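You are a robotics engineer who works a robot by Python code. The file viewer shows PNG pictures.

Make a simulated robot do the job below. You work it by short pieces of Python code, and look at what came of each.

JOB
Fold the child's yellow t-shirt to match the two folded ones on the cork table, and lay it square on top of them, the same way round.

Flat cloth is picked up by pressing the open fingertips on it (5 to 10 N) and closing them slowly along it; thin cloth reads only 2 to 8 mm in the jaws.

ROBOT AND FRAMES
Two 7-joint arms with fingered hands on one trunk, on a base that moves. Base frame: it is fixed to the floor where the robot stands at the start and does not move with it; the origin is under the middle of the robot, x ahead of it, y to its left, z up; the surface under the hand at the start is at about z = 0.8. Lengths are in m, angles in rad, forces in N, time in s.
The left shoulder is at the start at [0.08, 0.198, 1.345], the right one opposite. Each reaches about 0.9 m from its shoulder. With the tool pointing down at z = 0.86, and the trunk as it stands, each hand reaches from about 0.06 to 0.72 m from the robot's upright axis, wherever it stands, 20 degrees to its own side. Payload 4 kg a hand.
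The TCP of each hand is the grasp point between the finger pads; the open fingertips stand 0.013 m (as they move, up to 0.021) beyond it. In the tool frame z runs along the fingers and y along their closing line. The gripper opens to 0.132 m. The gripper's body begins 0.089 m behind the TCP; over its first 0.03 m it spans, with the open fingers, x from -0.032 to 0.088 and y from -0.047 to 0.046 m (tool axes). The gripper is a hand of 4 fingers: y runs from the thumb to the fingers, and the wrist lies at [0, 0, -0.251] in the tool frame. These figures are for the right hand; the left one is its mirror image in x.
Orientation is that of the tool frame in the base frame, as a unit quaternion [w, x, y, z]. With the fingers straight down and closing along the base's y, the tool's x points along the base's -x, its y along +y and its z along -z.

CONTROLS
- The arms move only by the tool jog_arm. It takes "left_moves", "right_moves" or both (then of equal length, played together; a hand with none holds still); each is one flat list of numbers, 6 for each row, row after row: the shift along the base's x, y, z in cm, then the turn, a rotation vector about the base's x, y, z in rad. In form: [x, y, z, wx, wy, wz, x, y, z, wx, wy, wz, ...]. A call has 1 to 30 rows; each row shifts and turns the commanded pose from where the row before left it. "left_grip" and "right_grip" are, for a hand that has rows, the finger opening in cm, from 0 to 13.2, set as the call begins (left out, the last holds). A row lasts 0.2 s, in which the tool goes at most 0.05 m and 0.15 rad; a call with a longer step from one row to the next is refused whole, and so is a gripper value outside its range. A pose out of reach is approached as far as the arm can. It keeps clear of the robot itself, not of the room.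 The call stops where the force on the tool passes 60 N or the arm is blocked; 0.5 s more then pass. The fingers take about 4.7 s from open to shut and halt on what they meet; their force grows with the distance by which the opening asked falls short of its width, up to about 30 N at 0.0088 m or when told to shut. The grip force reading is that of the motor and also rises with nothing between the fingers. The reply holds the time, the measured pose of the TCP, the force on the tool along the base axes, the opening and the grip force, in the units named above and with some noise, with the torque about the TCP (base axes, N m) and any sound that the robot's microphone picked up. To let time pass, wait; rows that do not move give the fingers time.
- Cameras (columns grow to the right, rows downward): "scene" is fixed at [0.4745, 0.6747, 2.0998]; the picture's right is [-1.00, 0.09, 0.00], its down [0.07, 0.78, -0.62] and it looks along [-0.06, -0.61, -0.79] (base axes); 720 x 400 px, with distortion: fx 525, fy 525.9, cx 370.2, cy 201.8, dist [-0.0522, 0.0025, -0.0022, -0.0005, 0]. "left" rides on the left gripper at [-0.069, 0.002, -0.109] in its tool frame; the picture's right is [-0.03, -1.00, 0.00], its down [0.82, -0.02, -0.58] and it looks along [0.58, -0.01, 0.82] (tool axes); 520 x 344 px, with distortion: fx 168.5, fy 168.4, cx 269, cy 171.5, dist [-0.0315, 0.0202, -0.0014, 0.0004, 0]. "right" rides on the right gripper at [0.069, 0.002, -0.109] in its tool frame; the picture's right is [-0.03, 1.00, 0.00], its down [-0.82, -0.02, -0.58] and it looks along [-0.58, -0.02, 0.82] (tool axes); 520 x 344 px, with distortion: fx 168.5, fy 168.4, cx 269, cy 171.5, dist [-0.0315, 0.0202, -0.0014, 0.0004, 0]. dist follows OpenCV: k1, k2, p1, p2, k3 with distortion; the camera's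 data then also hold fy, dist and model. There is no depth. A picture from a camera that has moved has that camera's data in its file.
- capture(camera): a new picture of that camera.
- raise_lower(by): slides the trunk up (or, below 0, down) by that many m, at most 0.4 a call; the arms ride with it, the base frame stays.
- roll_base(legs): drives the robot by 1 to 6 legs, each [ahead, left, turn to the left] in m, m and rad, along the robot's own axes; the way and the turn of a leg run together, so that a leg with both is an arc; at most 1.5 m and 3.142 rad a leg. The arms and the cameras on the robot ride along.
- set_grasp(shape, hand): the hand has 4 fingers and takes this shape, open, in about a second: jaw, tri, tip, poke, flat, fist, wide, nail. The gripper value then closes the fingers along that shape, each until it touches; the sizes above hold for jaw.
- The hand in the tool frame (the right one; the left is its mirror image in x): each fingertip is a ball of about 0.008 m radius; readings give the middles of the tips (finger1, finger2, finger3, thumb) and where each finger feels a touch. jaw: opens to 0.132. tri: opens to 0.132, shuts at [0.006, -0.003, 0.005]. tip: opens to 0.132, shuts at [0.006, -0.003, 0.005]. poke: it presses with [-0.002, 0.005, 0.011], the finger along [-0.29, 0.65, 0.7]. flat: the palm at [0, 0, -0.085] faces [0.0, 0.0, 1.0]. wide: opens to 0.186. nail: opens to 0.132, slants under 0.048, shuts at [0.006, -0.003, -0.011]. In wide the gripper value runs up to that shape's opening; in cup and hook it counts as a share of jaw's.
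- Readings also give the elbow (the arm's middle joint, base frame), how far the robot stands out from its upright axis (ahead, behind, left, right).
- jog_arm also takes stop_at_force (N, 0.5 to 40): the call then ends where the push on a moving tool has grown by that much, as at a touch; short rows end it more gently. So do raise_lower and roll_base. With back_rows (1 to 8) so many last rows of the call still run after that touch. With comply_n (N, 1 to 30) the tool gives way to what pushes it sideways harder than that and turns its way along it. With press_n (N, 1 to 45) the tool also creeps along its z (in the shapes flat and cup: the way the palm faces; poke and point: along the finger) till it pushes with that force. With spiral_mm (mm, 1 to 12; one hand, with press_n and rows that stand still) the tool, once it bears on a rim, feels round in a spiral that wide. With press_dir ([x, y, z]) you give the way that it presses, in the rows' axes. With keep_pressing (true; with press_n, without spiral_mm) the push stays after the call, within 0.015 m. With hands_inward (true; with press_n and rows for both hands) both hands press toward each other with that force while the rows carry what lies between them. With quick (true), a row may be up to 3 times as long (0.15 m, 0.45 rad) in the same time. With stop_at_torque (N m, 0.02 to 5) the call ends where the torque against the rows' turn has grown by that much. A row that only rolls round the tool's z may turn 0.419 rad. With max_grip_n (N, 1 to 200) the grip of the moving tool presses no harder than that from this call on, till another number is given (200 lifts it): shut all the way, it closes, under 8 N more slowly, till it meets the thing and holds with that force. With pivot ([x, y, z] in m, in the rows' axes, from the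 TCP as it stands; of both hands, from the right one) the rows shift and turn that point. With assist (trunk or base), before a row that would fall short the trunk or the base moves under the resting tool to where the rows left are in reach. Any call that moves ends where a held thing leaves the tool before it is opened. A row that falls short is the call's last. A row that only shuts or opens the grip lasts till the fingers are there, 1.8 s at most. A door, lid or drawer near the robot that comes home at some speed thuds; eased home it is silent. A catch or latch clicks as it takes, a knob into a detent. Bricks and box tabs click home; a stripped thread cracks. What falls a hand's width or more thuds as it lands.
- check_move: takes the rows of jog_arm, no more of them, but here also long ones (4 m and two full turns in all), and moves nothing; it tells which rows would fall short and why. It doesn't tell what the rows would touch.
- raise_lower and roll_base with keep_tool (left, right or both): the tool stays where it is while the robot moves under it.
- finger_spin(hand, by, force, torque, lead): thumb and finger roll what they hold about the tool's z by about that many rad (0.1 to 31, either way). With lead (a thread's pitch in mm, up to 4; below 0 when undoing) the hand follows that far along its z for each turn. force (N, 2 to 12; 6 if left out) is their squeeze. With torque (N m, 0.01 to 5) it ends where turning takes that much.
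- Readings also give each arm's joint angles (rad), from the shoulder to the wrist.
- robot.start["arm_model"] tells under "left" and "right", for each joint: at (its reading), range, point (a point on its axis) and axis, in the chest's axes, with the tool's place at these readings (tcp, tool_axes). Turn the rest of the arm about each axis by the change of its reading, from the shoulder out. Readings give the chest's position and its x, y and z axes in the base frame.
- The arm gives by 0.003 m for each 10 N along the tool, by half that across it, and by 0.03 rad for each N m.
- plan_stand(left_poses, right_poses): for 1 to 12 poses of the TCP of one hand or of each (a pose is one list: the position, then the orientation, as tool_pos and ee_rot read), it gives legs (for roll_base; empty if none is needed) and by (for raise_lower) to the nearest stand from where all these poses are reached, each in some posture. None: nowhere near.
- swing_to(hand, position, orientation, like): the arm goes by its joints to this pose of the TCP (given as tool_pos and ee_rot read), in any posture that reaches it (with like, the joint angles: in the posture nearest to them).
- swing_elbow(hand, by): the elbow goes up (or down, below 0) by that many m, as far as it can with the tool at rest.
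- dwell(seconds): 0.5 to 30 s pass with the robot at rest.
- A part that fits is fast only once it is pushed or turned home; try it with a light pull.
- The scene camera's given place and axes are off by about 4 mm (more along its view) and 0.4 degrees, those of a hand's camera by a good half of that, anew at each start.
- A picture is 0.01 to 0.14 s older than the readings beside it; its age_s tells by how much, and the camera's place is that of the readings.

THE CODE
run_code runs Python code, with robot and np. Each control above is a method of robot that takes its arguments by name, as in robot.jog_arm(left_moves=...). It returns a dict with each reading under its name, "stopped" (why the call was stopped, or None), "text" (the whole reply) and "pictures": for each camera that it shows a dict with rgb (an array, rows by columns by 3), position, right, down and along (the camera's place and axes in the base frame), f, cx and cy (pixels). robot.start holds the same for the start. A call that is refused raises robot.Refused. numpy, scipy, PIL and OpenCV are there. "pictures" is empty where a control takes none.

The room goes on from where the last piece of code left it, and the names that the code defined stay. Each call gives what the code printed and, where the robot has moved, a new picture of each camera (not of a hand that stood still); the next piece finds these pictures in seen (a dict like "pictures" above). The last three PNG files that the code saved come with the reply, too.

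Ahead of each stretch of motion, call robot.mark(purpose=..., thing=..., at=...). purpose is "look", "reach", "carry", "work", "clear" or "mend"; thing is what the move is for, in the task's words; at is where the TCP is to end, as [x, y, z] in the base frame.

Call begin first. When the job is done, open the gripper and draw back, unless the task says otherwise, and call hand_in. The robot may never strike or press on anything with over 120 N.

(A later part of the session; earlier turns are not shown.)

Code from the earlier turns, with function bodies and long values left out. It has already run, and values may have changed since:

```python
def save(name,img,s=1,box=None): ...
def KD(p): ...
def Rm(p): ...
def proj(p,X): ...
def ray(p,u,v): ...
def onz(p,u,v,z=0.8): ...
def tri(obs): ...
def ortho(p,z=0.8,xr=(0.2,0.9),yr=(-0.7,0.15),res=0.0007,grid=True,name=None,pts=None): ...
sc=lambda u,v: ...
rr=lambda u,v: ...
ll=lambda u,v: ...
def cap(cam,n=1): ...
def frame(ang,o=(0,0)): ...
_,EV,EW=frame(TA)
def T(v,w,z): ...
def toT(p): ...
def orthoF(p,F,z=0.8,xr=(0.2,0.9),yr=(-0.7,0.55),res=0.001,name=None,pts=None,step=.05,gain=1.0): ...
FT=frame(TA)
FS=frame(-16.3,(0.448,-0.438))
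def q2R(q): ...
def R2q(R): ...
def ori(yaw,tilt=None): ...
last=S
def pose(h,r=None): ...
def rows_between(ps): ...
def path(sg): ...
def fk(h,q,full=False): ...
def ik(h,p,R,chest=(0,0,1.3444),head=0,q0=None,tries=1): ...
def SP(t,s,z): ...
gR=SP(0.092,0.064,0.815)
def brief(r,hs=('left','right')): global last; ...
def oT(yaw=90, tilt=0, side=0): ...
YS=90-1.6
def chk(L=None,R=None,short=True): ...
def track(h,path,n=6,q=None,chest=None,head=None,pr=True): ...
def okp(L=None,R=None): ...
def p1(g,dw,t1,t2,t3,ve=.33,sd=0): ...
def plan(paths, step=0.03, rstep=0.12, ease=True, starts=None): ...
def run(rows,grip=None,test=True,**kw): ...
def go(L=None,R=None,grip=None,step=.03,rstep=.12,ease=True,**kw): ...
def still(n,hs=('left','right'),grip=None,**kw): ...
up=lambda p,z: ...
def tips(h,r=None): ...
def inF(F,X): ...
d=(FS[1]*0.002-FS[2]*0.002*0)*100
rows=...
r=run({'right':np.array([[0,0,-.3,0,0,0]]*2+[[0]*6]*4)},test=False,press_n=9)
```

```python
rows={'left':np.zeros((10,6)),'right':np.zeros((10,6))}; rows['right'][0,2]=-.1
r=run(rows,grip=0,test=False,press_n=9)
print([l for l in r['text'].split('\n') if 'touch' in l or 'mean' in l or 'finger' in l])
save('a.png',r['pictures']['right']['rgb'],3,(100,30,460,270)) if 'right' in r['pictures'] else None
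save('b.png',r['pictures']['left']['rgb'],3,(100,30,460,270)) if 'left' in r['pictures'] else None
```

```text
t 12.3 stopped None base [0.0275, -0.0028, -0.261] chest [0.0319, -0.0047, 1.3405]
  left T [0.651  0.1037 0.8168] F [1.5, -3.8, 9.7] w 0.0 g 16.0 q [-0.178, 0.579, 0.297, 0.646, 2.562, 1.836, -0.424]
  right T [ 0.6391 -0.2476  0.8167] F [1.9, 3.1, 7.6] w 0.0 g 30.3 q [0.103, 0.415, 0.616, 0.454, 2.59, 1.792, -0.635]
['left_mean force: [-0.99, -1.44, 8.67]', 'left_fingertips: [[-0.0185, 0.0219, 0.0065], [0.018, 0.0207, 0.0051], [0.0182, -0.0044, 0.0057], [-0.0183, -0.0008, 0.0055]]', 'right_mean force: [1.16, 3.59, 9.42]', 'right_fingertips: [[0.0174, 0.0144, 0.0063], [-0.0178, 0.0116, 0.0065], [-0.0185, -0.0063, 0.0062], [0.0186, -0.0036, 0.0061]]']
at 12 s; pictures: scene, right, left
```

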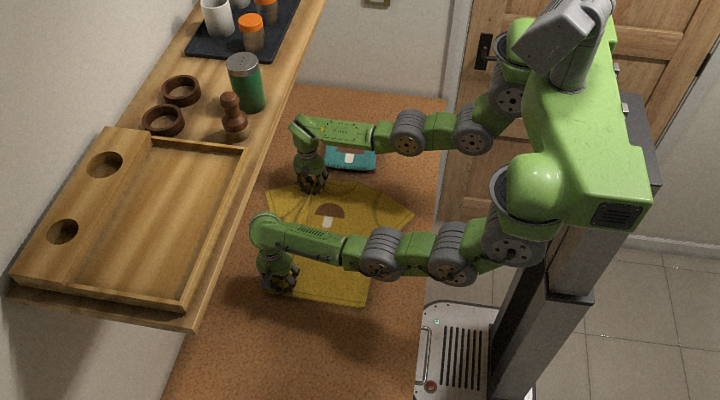

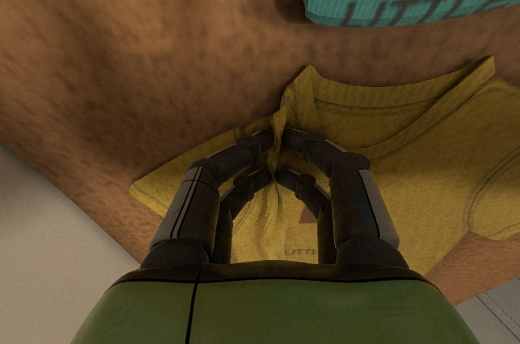

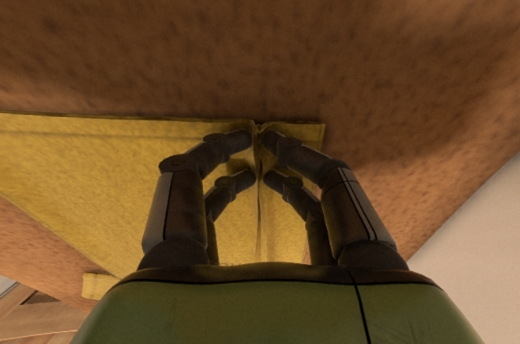

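```python
save('a.png',seen['right']['rgb'],4,(160,40,400,240))
save('b.png',seen['left']['rgb'],4,(160,60,400,260))
vL,wL,_=toT(pose('left')[0]); vR,wR,_=toT(pose('right')[0])
robot.mark(purpose='work',thing="yellow t-shirt, lift to turn it over",at=[float(x) for x in T(.70,wR+.16,1.16)])
r=go([(T(vL,wL,.84),oT(YS)),(T(vL,wL+.02,.92),oT(YS,10))],[(T(vR,wR,.84),oT(YS)),(T(vR,wR+.018,.92),oT(YS,10))],step=.02)
print([l for l in r['text'].split('\n') if 'touch' in l or 'finger' in l])
```

```text
t 14.8 stopped None base [0.0275, -0.0028, -0.261] chest [0.0335, -0.0051, 1.3435]
  left T [0.6478 0.1245 0.9145] F [0.9, -2.4, -4.1] w 0.0 g 30.2 q [-0.154, 0.243, 0.672, 0.962, 2.395, 2.105, -0.599]
  right T [ 0.6379 -0.2291  0.9166] F [2.0, 2.8, 2.9] w 0.0 g 30.3 q [0.07, 0.07, 1.011, 0.728, 2.492, 1.995, -0.707]
['left_fingertips: [[-0.0183, 0.0189, 0.0037], [0.0189, 0.0151, 0.0039], [0.0177, 0.0003, 0.0033], [-0.0185, 0.0025, 0.0042]]', 'right_fingertips: [[0.0178, 0.0129, 0.0048], [-0.0178, 0.0105, 0.0052], [-0.0185, -0.0063, 0.0062], [0.0177, -0.0027, 0.0058]]']
at 15 s; pictures: scene, right, left, a.png, b.png
```

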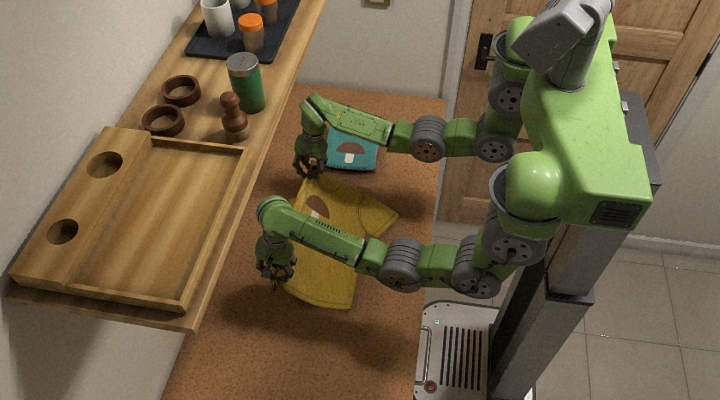

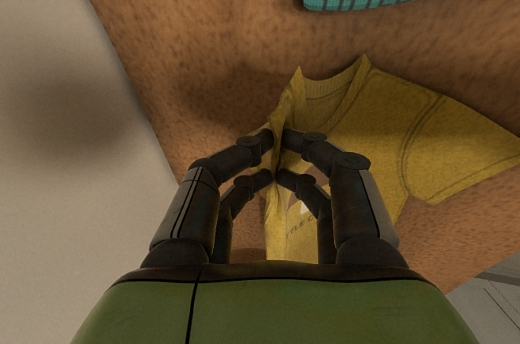

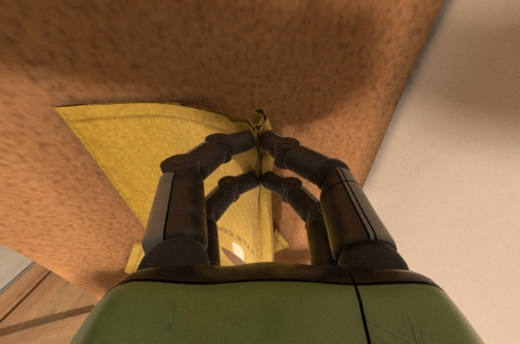

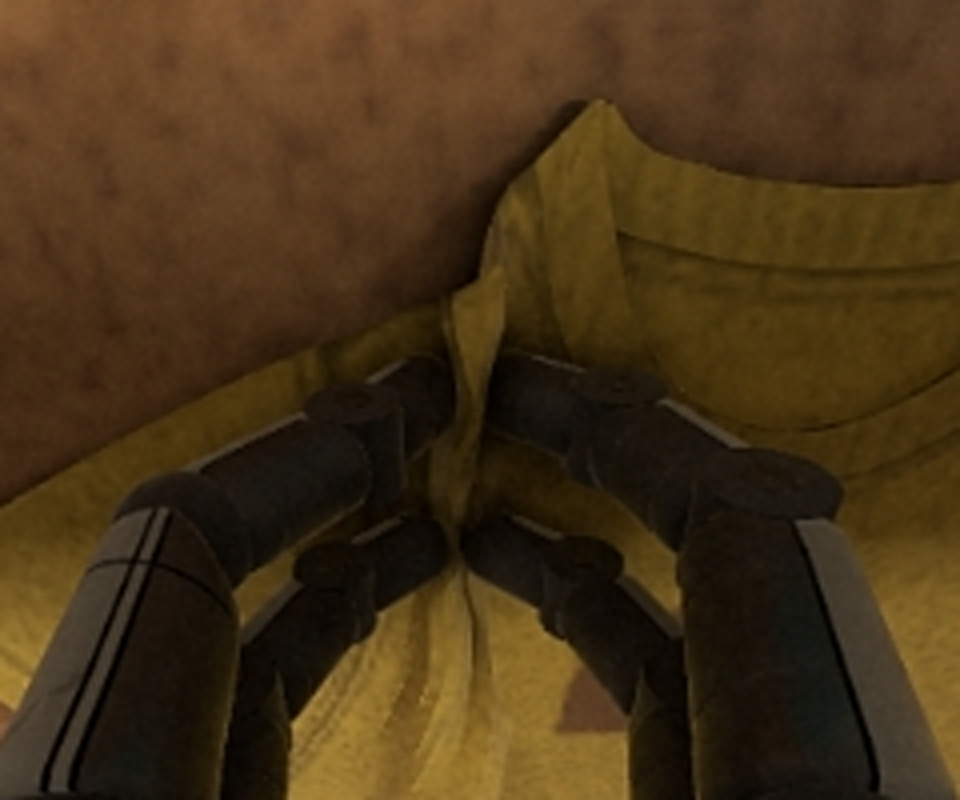

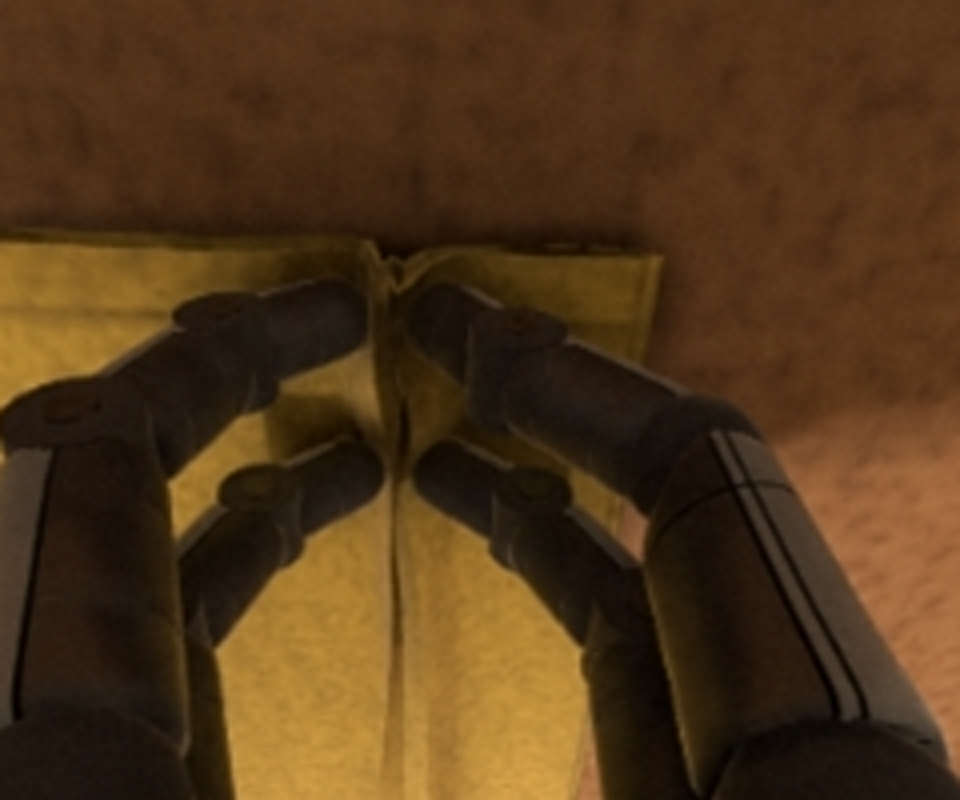

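```python
save('c.png',seen['left']['rgb'],4,(160,60,400,260))
DW=.16
r=go([(T(vL+.01,wL+DW*.6,1.04),oT(YS,30)),(T(.695,wL+DW,1.155),oT(90,52))],[(T(vR+.015,wR+DW*.6-.002,1.04),oT(YS,30)),(T(.695,wR+DW-.003,1.155),oT(90,52))],step=.022)
if r: 
    save('a.png',r['pictures']['left']['rgb'],2.5); save('b.png',r['pictures']['right']['rgb'],2.5)
```

```text
t 19.5 stopped None base [0.0275, -0.0028, -0.261] chest [0.0333, -0.0041, 1.3451]
  left T [0.6959 0.2635 1.1538] F [-1.3, -0.5, -1.0] w 0.0 g 29.9 q [0.161, 0.038, 0.876, 1.51, 2.686, 1.841, -0.695]
  right T [ 0.6961 -0.0911  1.1549] F [3.0, 3.0, 3.0] w 0.0 g 30.1 q [-0.262, -0.105, 1.203, 1.208, 2.412, 1.702, -0.318]
Traceback (most recent call last):
  File "code16", line 6, in <module>
    save('a.png',r['pictures']['left']['rgb'],2.5); save('b.png',r['pictures']['right']['rgb'],2.5)
                 ~~~~~~~~~~~~~^^^^^^^^
KeyError: 'left'
at 20 s; pictures: scene, right, left, c.png
```

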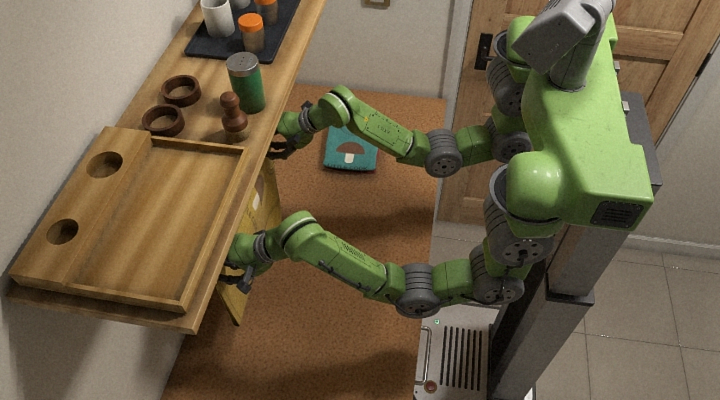

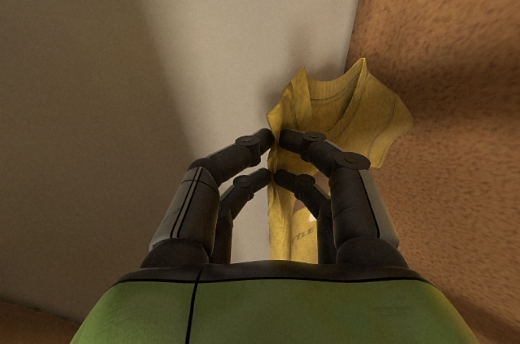

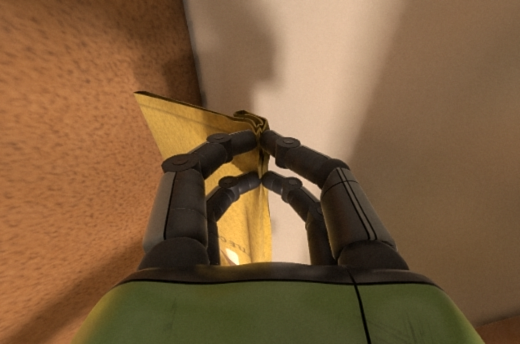

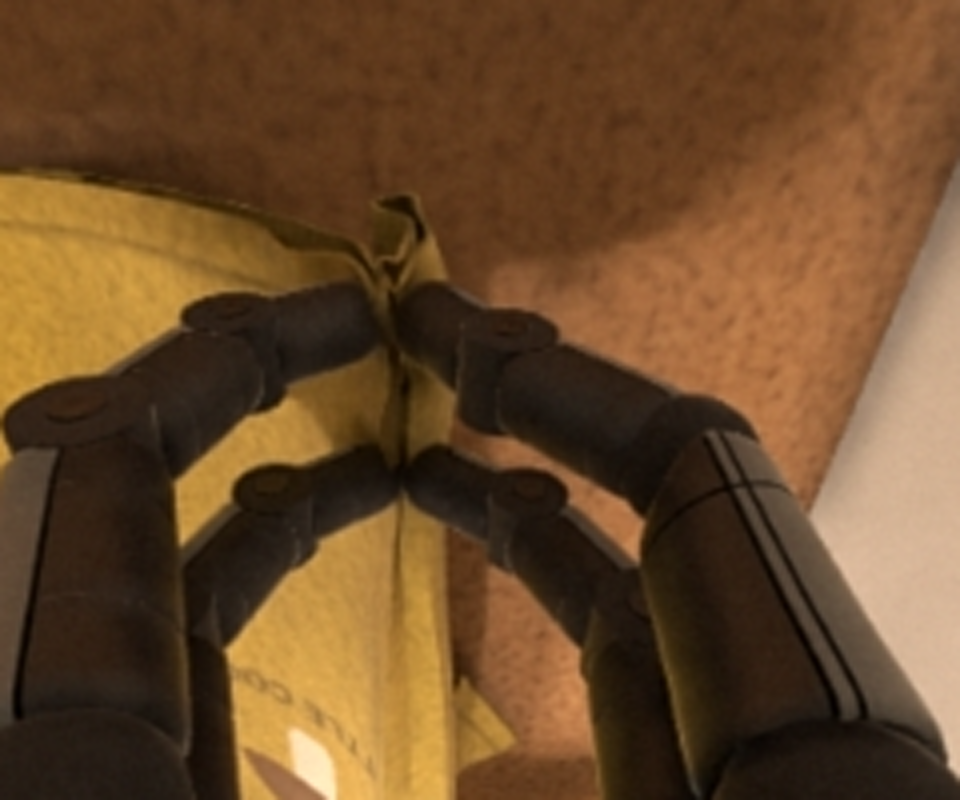

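```python
save('a.png',seen['left']['rgb'],5,(110,60,330,270)); save('b.png',seen['right']['rgb'],5,(220,40,440,270)); save('c.png',seen['scene']['rgb'],5,(190,120,340,350))
D=dict(seen)
```

```text
at 20 s; pictures: a.png, b.png, c.png
```

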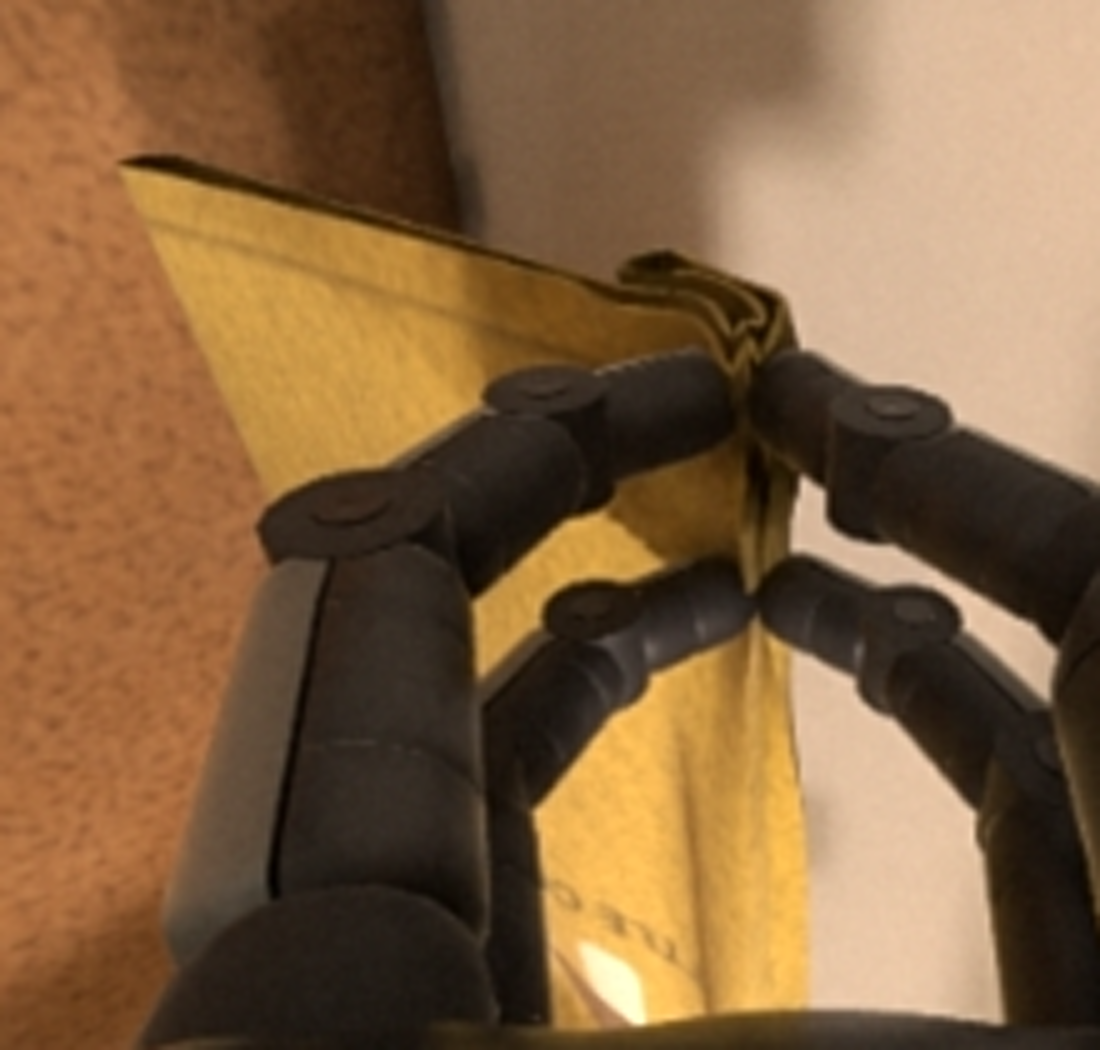

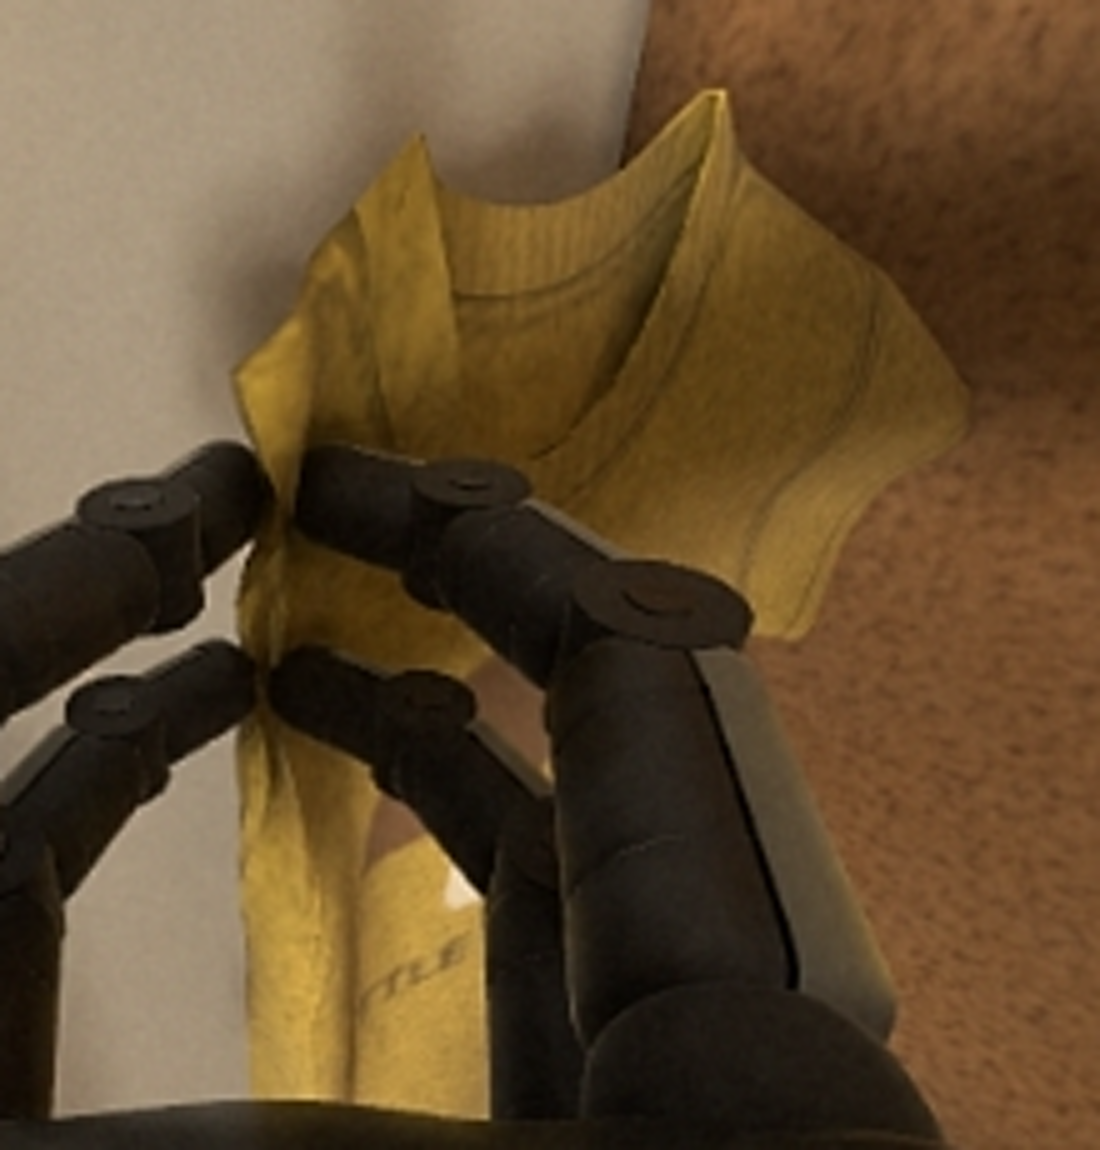

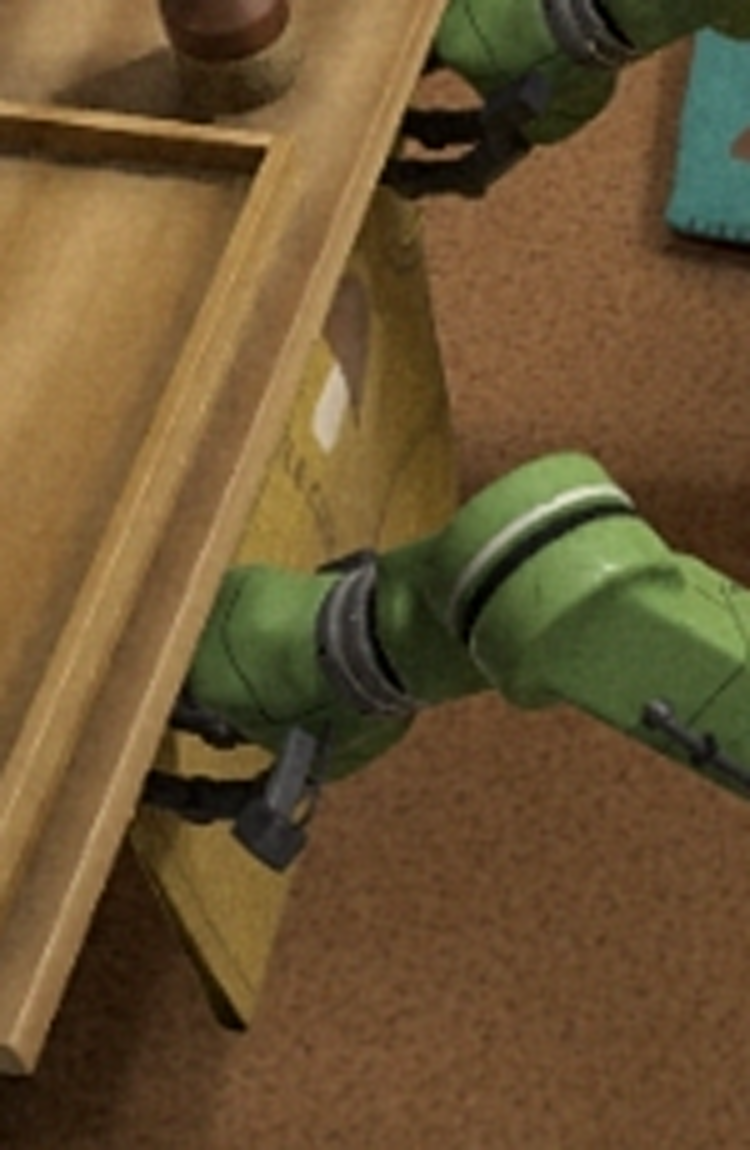

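```python
def onv(p,u,v,V):
    d=ray(p,u,v); o=np.array(p['position']); return o+d*(V-o@EV)/(d@EV)
X,e=tri([(D['left'],110+120/5,60+161/5),(D['scene'],190+246/5,120+1028/5)]); print('hem corner',toT(X).round(3),e)
for V in (.68,.70,.72): print(V,'sleeve tip',toT(onv(D['right'],414,121,V)).round(3),'sleeve low corner',toT(onv(D['right'],220+800/5,40+638/5,V)).round(3),'collar',toT(onv(D['right'],220+720/5,40+90/5,V)).round(3))
print([toT(x).round(3) for x in tips('left')],[toT(x).round(3) for x in tips('right')])
wl=toT(pose('left')[0])[1]; wr=toT(pose('right')[0])[1]
def lay(w,ve=.36,t3=20): return [(T(.655,w,1.13),oT(90,50)),(T(.54,w,1.02),oT(90,36)),(T(.43,w,.905),oT(90,25)),(T(ve,w,.828),oT(90,t3))]
for a_ in [(.36,20),(.36,15),(.37,20),(.37,25),(.38,25),(.35,10)]: print(a_,okp(lay(wl,*a_),lay(wr,*a_)))
```

```text
hem corner [0.699 0.281 0.893] [array([-0.5,  0.2]), array([-0.3,  0. ])]
0.68 sleeve tip [ 0.68  -0.06   0.854] sleeve low corner [0.68  0.    0.935] collar [ 0.68  -0.157  1.08 ]
0.7 sleeve tip [ 0.7   -0.032  0.751] sleeve low corner [0.7   0.045 0.855] collar [ 0.7   -0.156  1.04 ]
0.72 sleeve tip [ 0.72  -0.004  0.648] sleeve low corner [0.72  0.091 0.774] collar [ 0.72  -0.154  1.001]
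[array([0.688, 0.281, 1.137]), array([0.69 , 0.245, 1.139]), array([0.699, 0.246, 1.15 ]), array([0.699, 0.283, 1.15 ])] [array([ 0.692, -0.109,  1.143]), array([ 0.694, -0.073,  1.144]), array([ 0.705, -0.073,  1.156]), array([ 0.704, -0.109,  1.154])]
(0.36, 20) left hand would fall short: row 4 (row 4: the arm would meet the robot's body; short by 0.04 m and 0.035 rad; the last p
(0.36, 15) ok
(0.37, 20) left hand would fall short: row 4 (row 4: the arm would meet the robot's body; short by 0.026 m and 0.017 rad; the last 
(0.37, 25) left hand would fall short: row 4 (row 4: the arm would meet the robot's body; short by 0.047 m and 0.0 rad; the last po
(0.38, 25) left hand would fall short: row 4 (row 4: the arm would meet the robot's body; short by 0.037 m and 0.0 rad; the last po
(0.35, 10) ok
at 20 s; pictures: scene
```

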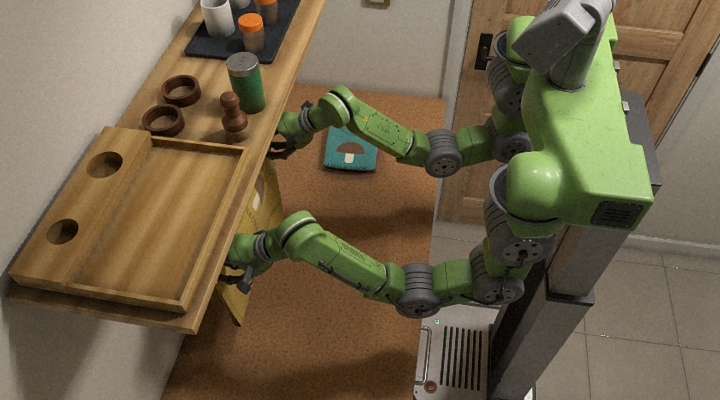

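```python
def lay1(w): return [(T(.65,w,1.148),oT(90,48)),(T(.58,w,1.09),oT(90,38)),(T(.47,w,.965),oT(90,22))]
def lay2(w,ve=.335,t3=5): return [(T(.39,w,.88),oT(90,12)),(T(ve,w,.828),oT(90,t3))]
for a_ in [(.335,5),(.32,0),(.33,10)]: print(a_,okp(lay1(wl)+lay2(wl,*a_),lay1(wr)+lay2(wr,*a_)))
robot.mark(purpose='work',thing="yellow t-shirt, lay it print down with one side folded in",at=[float(x) for x in T(.335,wr,.828)])
r=go(lay1(wl),lay1(wr),step=.02)
```

```text
(0.335, 5) ok
(0.32, 0) ok
(0.33, 10) left hand would fall short: row 5 (row 5: the arm would meet the robot's body; short by 0.012 m and 0.0 rad; the last po
t 24.2 stopped None base [0.0275, -0.0028, -0.261] chest [0.0312, -0.0038, 1.3451]
  left T [0.4697 0.2634 0.9658] F [-0.4, -1.6, 0.0] w 0.0 g 30.2 q [0.236, -0.604, 0.96, 1.796, 2.447, 2.22, -0.983]
  right T [ 0.4695 -0.0914  0.9659] F [2.0, 3.5, 3.6] w 0.0 g 29.9 q [-0.368, -0.754, 1.236, 1.567, 2.307, 2.07, -0.377]
at 24 s; pictures: scene, right, left
```

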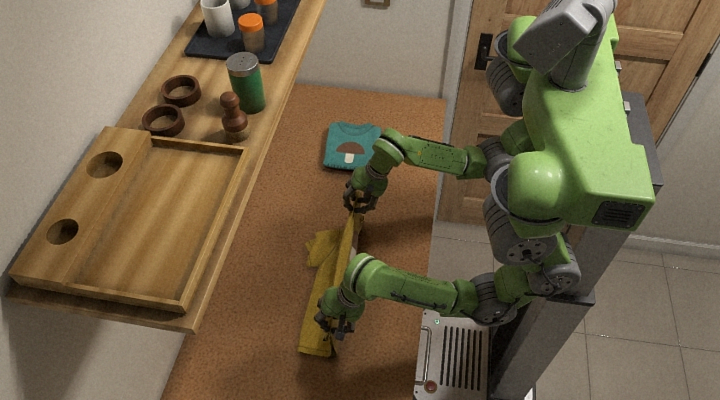

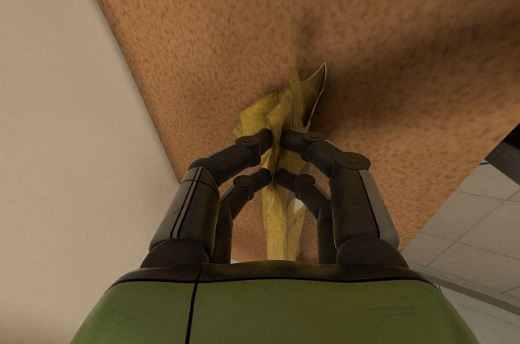

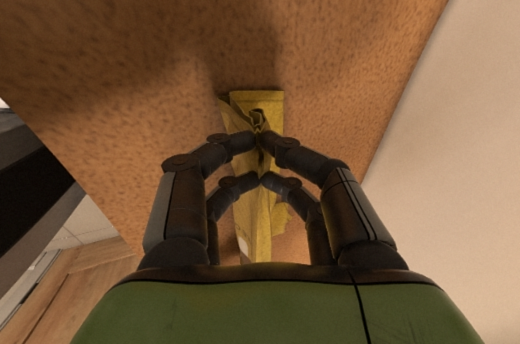

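```python
orthoF(seen['scene'],FT,0.803,(0.24,0.8),(-0.25,0.42),0.0006,'a.png',gain=1.3)
save('b.png',seen['left']['rgb'],5,(170,60,350,270)); save('c.png',seen['right']['rgb'],5,(190,40,370,270))
E=dict(seen)
print('hem corner',toT(onz(E['left'],284,90,.803)).round(3),toT(onz(E['scene'],298,352,.803)).round(3))
```

```text
hem corner [0.561 0.283 0.803] [0.557 0.289 0.803]
at 24 s; pictures: a.png, b.png, c.png
```

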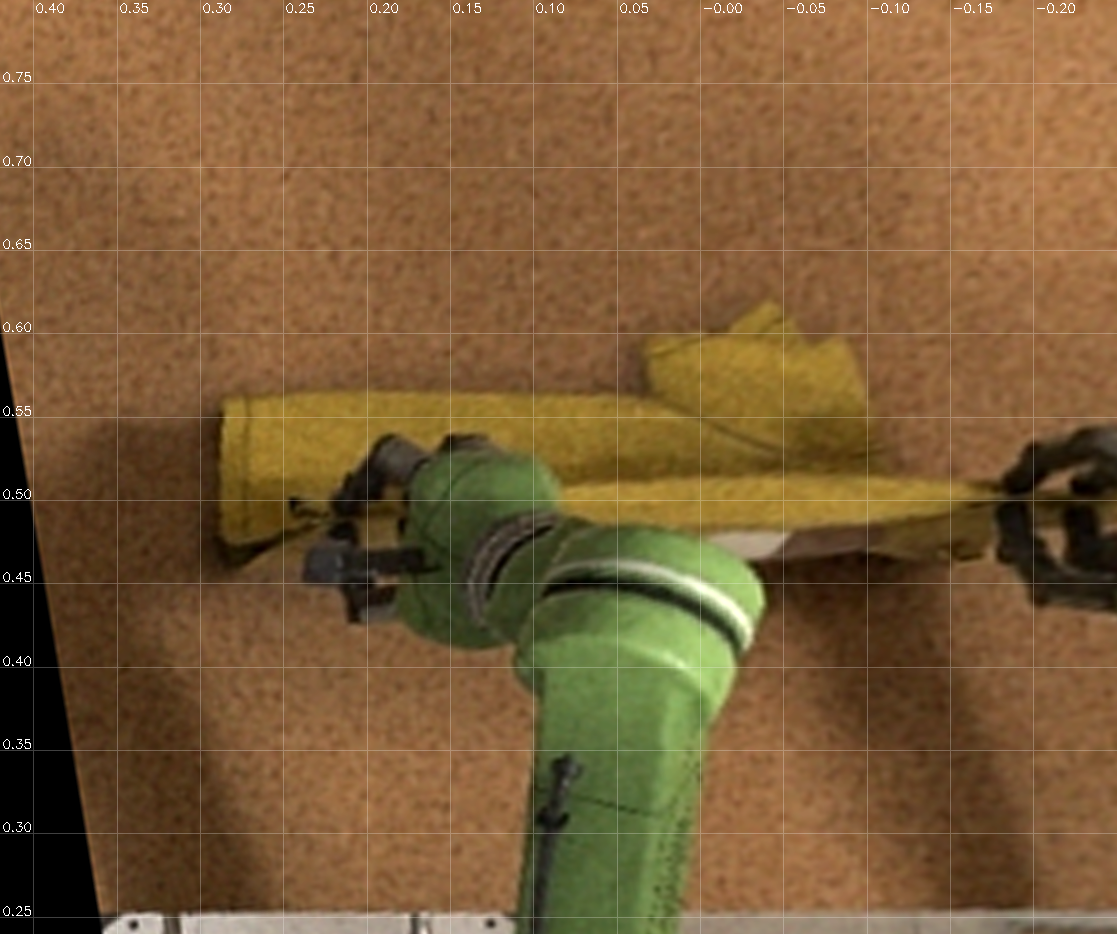

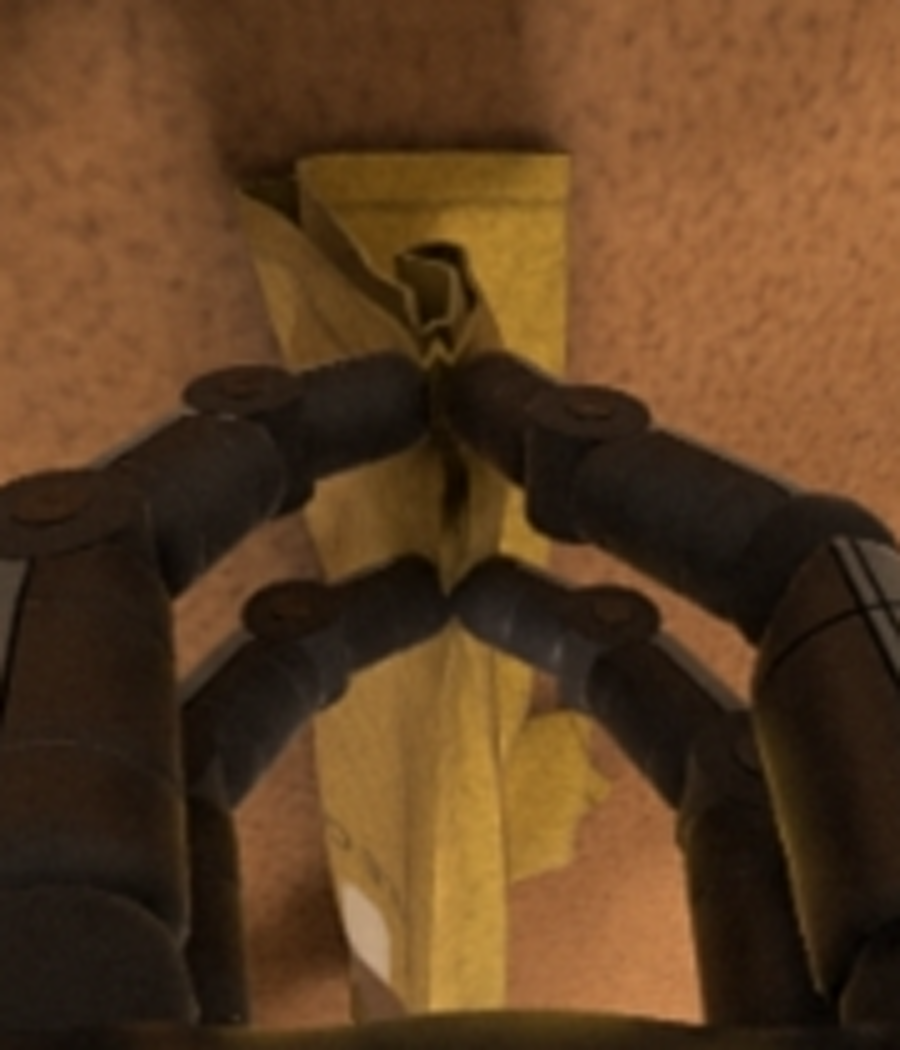

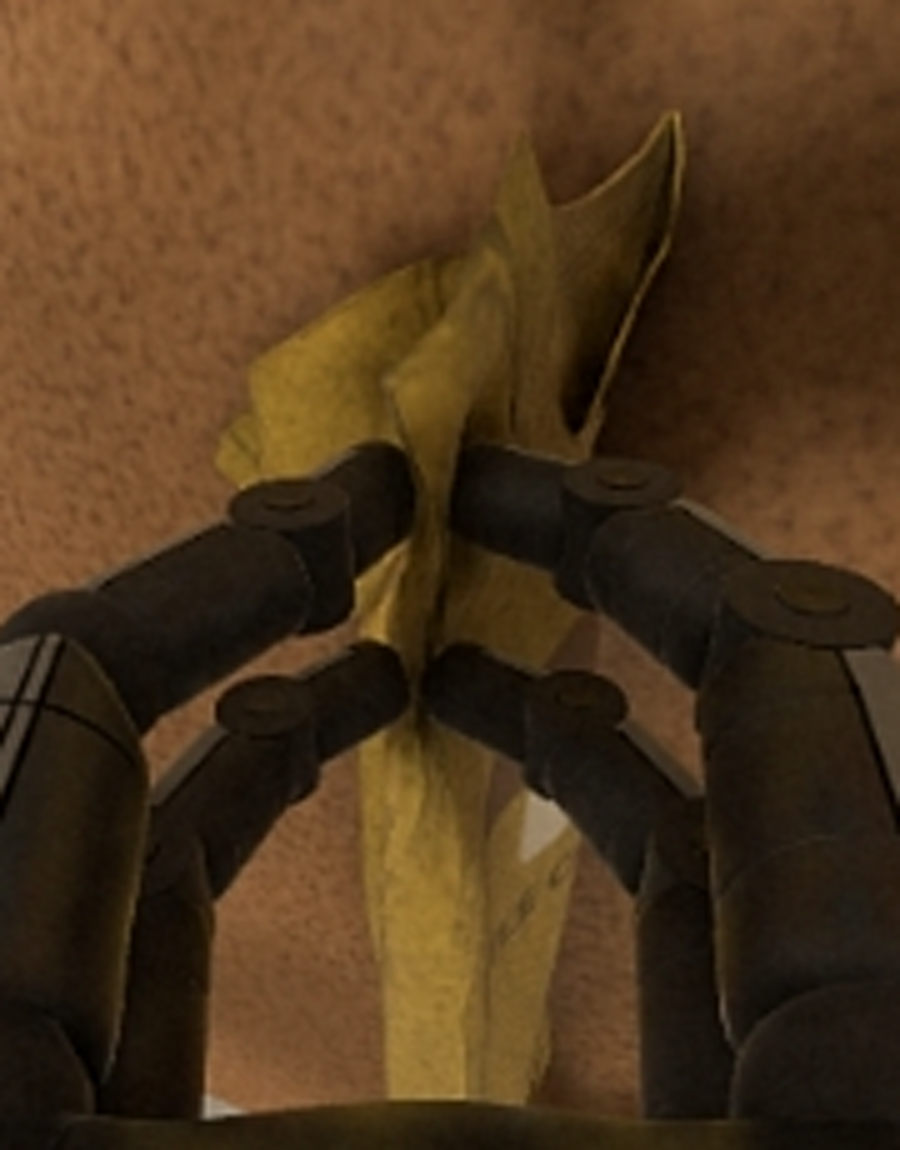

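```python
def lay2(w,ve=.31,t3=0): return [(T(.41,w,.93),oT(90,12)),(T(.35,w,.872),oT(90,4)),(T(ve,w,.826),oT(90,t3))]
for a_ in [(.31,0),(.31,5),(.31,-5)]: print(a_,okp(lay2(wl,*a_),lay2(wr,*a_)))
robot.mark(purpose='work',thing="yellow t-shirt, lay it print down with one side folded in",at=[float(x) for x in T(.31,wr,.826)])
r=go(lay2(wl),lay2(wr),step=.018)
```

```text
(0.31, 0) ok
(0.31, 5) left hand would fall short: row 3 (row 3: the arm would meet the robot's body; short by 0.008 m and 0.0 rad; the last po
(0.31, -5) ok
t 26.6 stopped stopped in row 8 (left hand): the arm was blocked (arm near the robot's body); the commanded pose is now the measured one base [0.0275, -0.0028, -0.261] chest [0.0313, -0.0038, 1.3412]
  left T [0.3935 0.2633 0.9163] F [-1.6, -0.4, -2.7] w 0.0 g 30.5 q [0.25, -0.721, 0.915, 1.85, 2.286, 2.381, -1.127]
  right T [ 0.3939 -0.0914  0.916 ] F [1.0, 4.0, 2.3] w 0.0 g 30.5 q [-0.408, -0.918, 1.3, 1.529, 2.299, 2.187, -0.377]
at 27 s; pictures: scene, right, left
```

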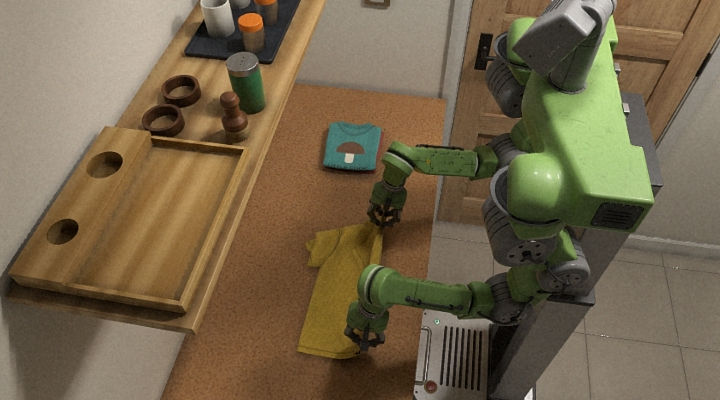

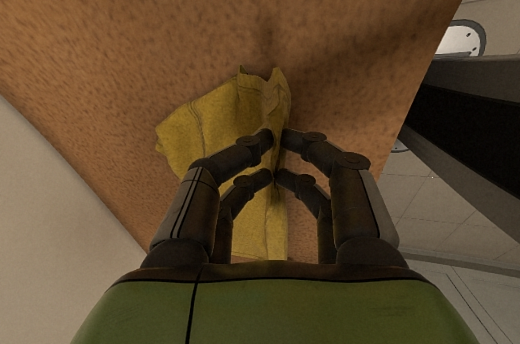

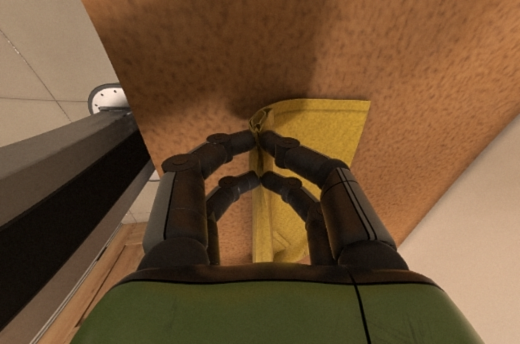

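```python
robot.mark(purpose='mend',thing="yellow t-shirt, make room for the left arm to finish the lay-down",at=[float(x) for x in pose('right')[0]])
r=robot.roll_base(legs=[[-0.07,0.10,0.0]],keep_tool='both'); brief(r)
def lay3(w,ve=.31,t3=12): return [(T(.35,w,.872),oT(90,11)),(T(ve,w,.826),oT(90,t3))]
for a_ in [(.31,10),(.31,20),(.29,10)]: print(a_,okp(lay3(wl,*a_),lay3(wr,*a_)))
```

```text
t 30.3 stopped None base [-0.0131, 0.1132, -0.257] chest [-0.0111, 0.1093, 1.3412]
  left T [0.3937 0.2613 0.9165] F [-1.8, -1.3, -1.6] w 0.0 g 30.1 q [-0.127, -0.466, 0.873, 1.658, 2.189, 2.419, -0.805]
  right T [ 0.3933 -0.0938  0.9159] F [3.8, 1.8, 3.9] w 0.0 g 29.9 q [-0.012, -0.737, 1.325, 1.319, 2.381, 2.161, -0.742]
(0.31, 10) ok
(0.31, 20) ok
(0.29, 10) ok
at 30 s; pictures: scene
```

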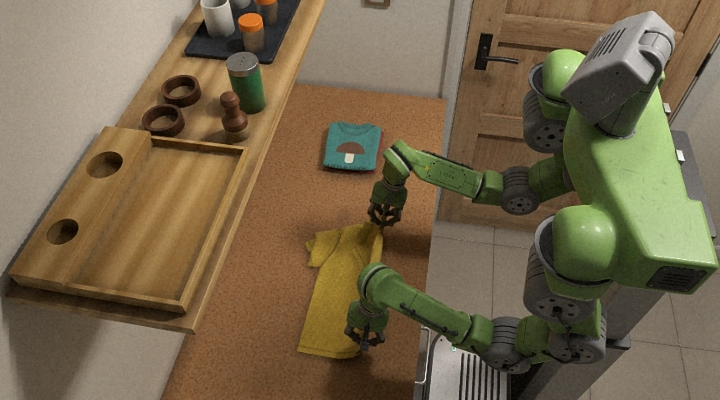

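```python
def lay3(w): return [(T(.345,w,.888),oT(90,13)),(T(.315,w,.85),oT(90,15)),(T(.303,w,.826),oT(90,15))]
robot.mark(purpose='work',thing="yellow t-shirt, lay it print down with one side folded in",at=[float(x) for x in T(.303,wr,.826)])
r=go(lay3(wl),lay3(wr),step=.016)
```

```text
t 33.6 stopped None base [-0.0131, 0.1132, -0.257] chest [-0.0124, 0.1096, 1.3377]
  left T [0.3033 0.2642 0.8253] F [-0.9, -3.7, -0.3] w 0.0 g 30.0 q [-0.18, -0.716, 0.534, 1.965, 2.51, 1.845, -0.401]
  right T [ 0.3034 -0.0907  0.826 ] F [3.8, 3.5, 4.8] w 0.0 g 30.0 q [-0.024, -0.976, 0.948, 1.698, 2.621, 1.691, -0.489]
at 34 s; pictures: scene, right, left
```

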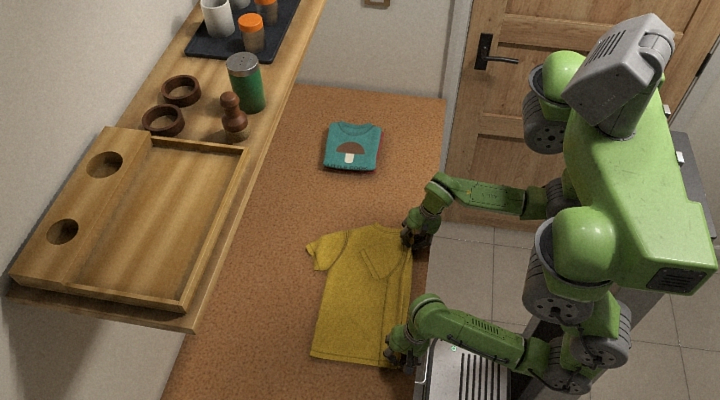

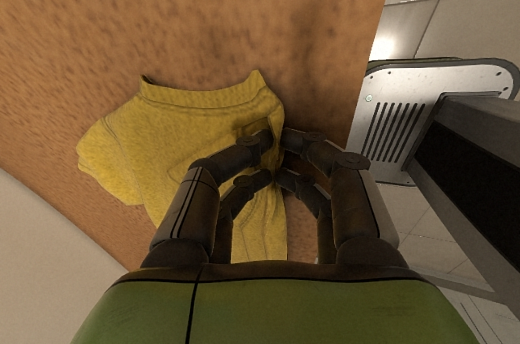

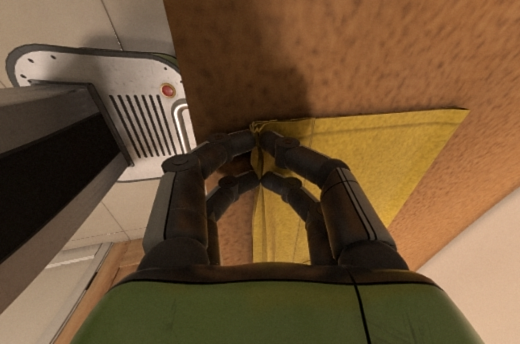

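```python
orthoF(seen['scene'],FT,0.805,(0.24,0.7),(-0.25,0.42),0.0006,'a.png',gain=1.3)
save('b.png',seen['left']['rgb'],4,(190,60,460,270)); save('c.png',seen['right']['rgb'],4,(80,20,370,270))
```

```text
at 34 s; pictures: a.png, b.png, c.png
```

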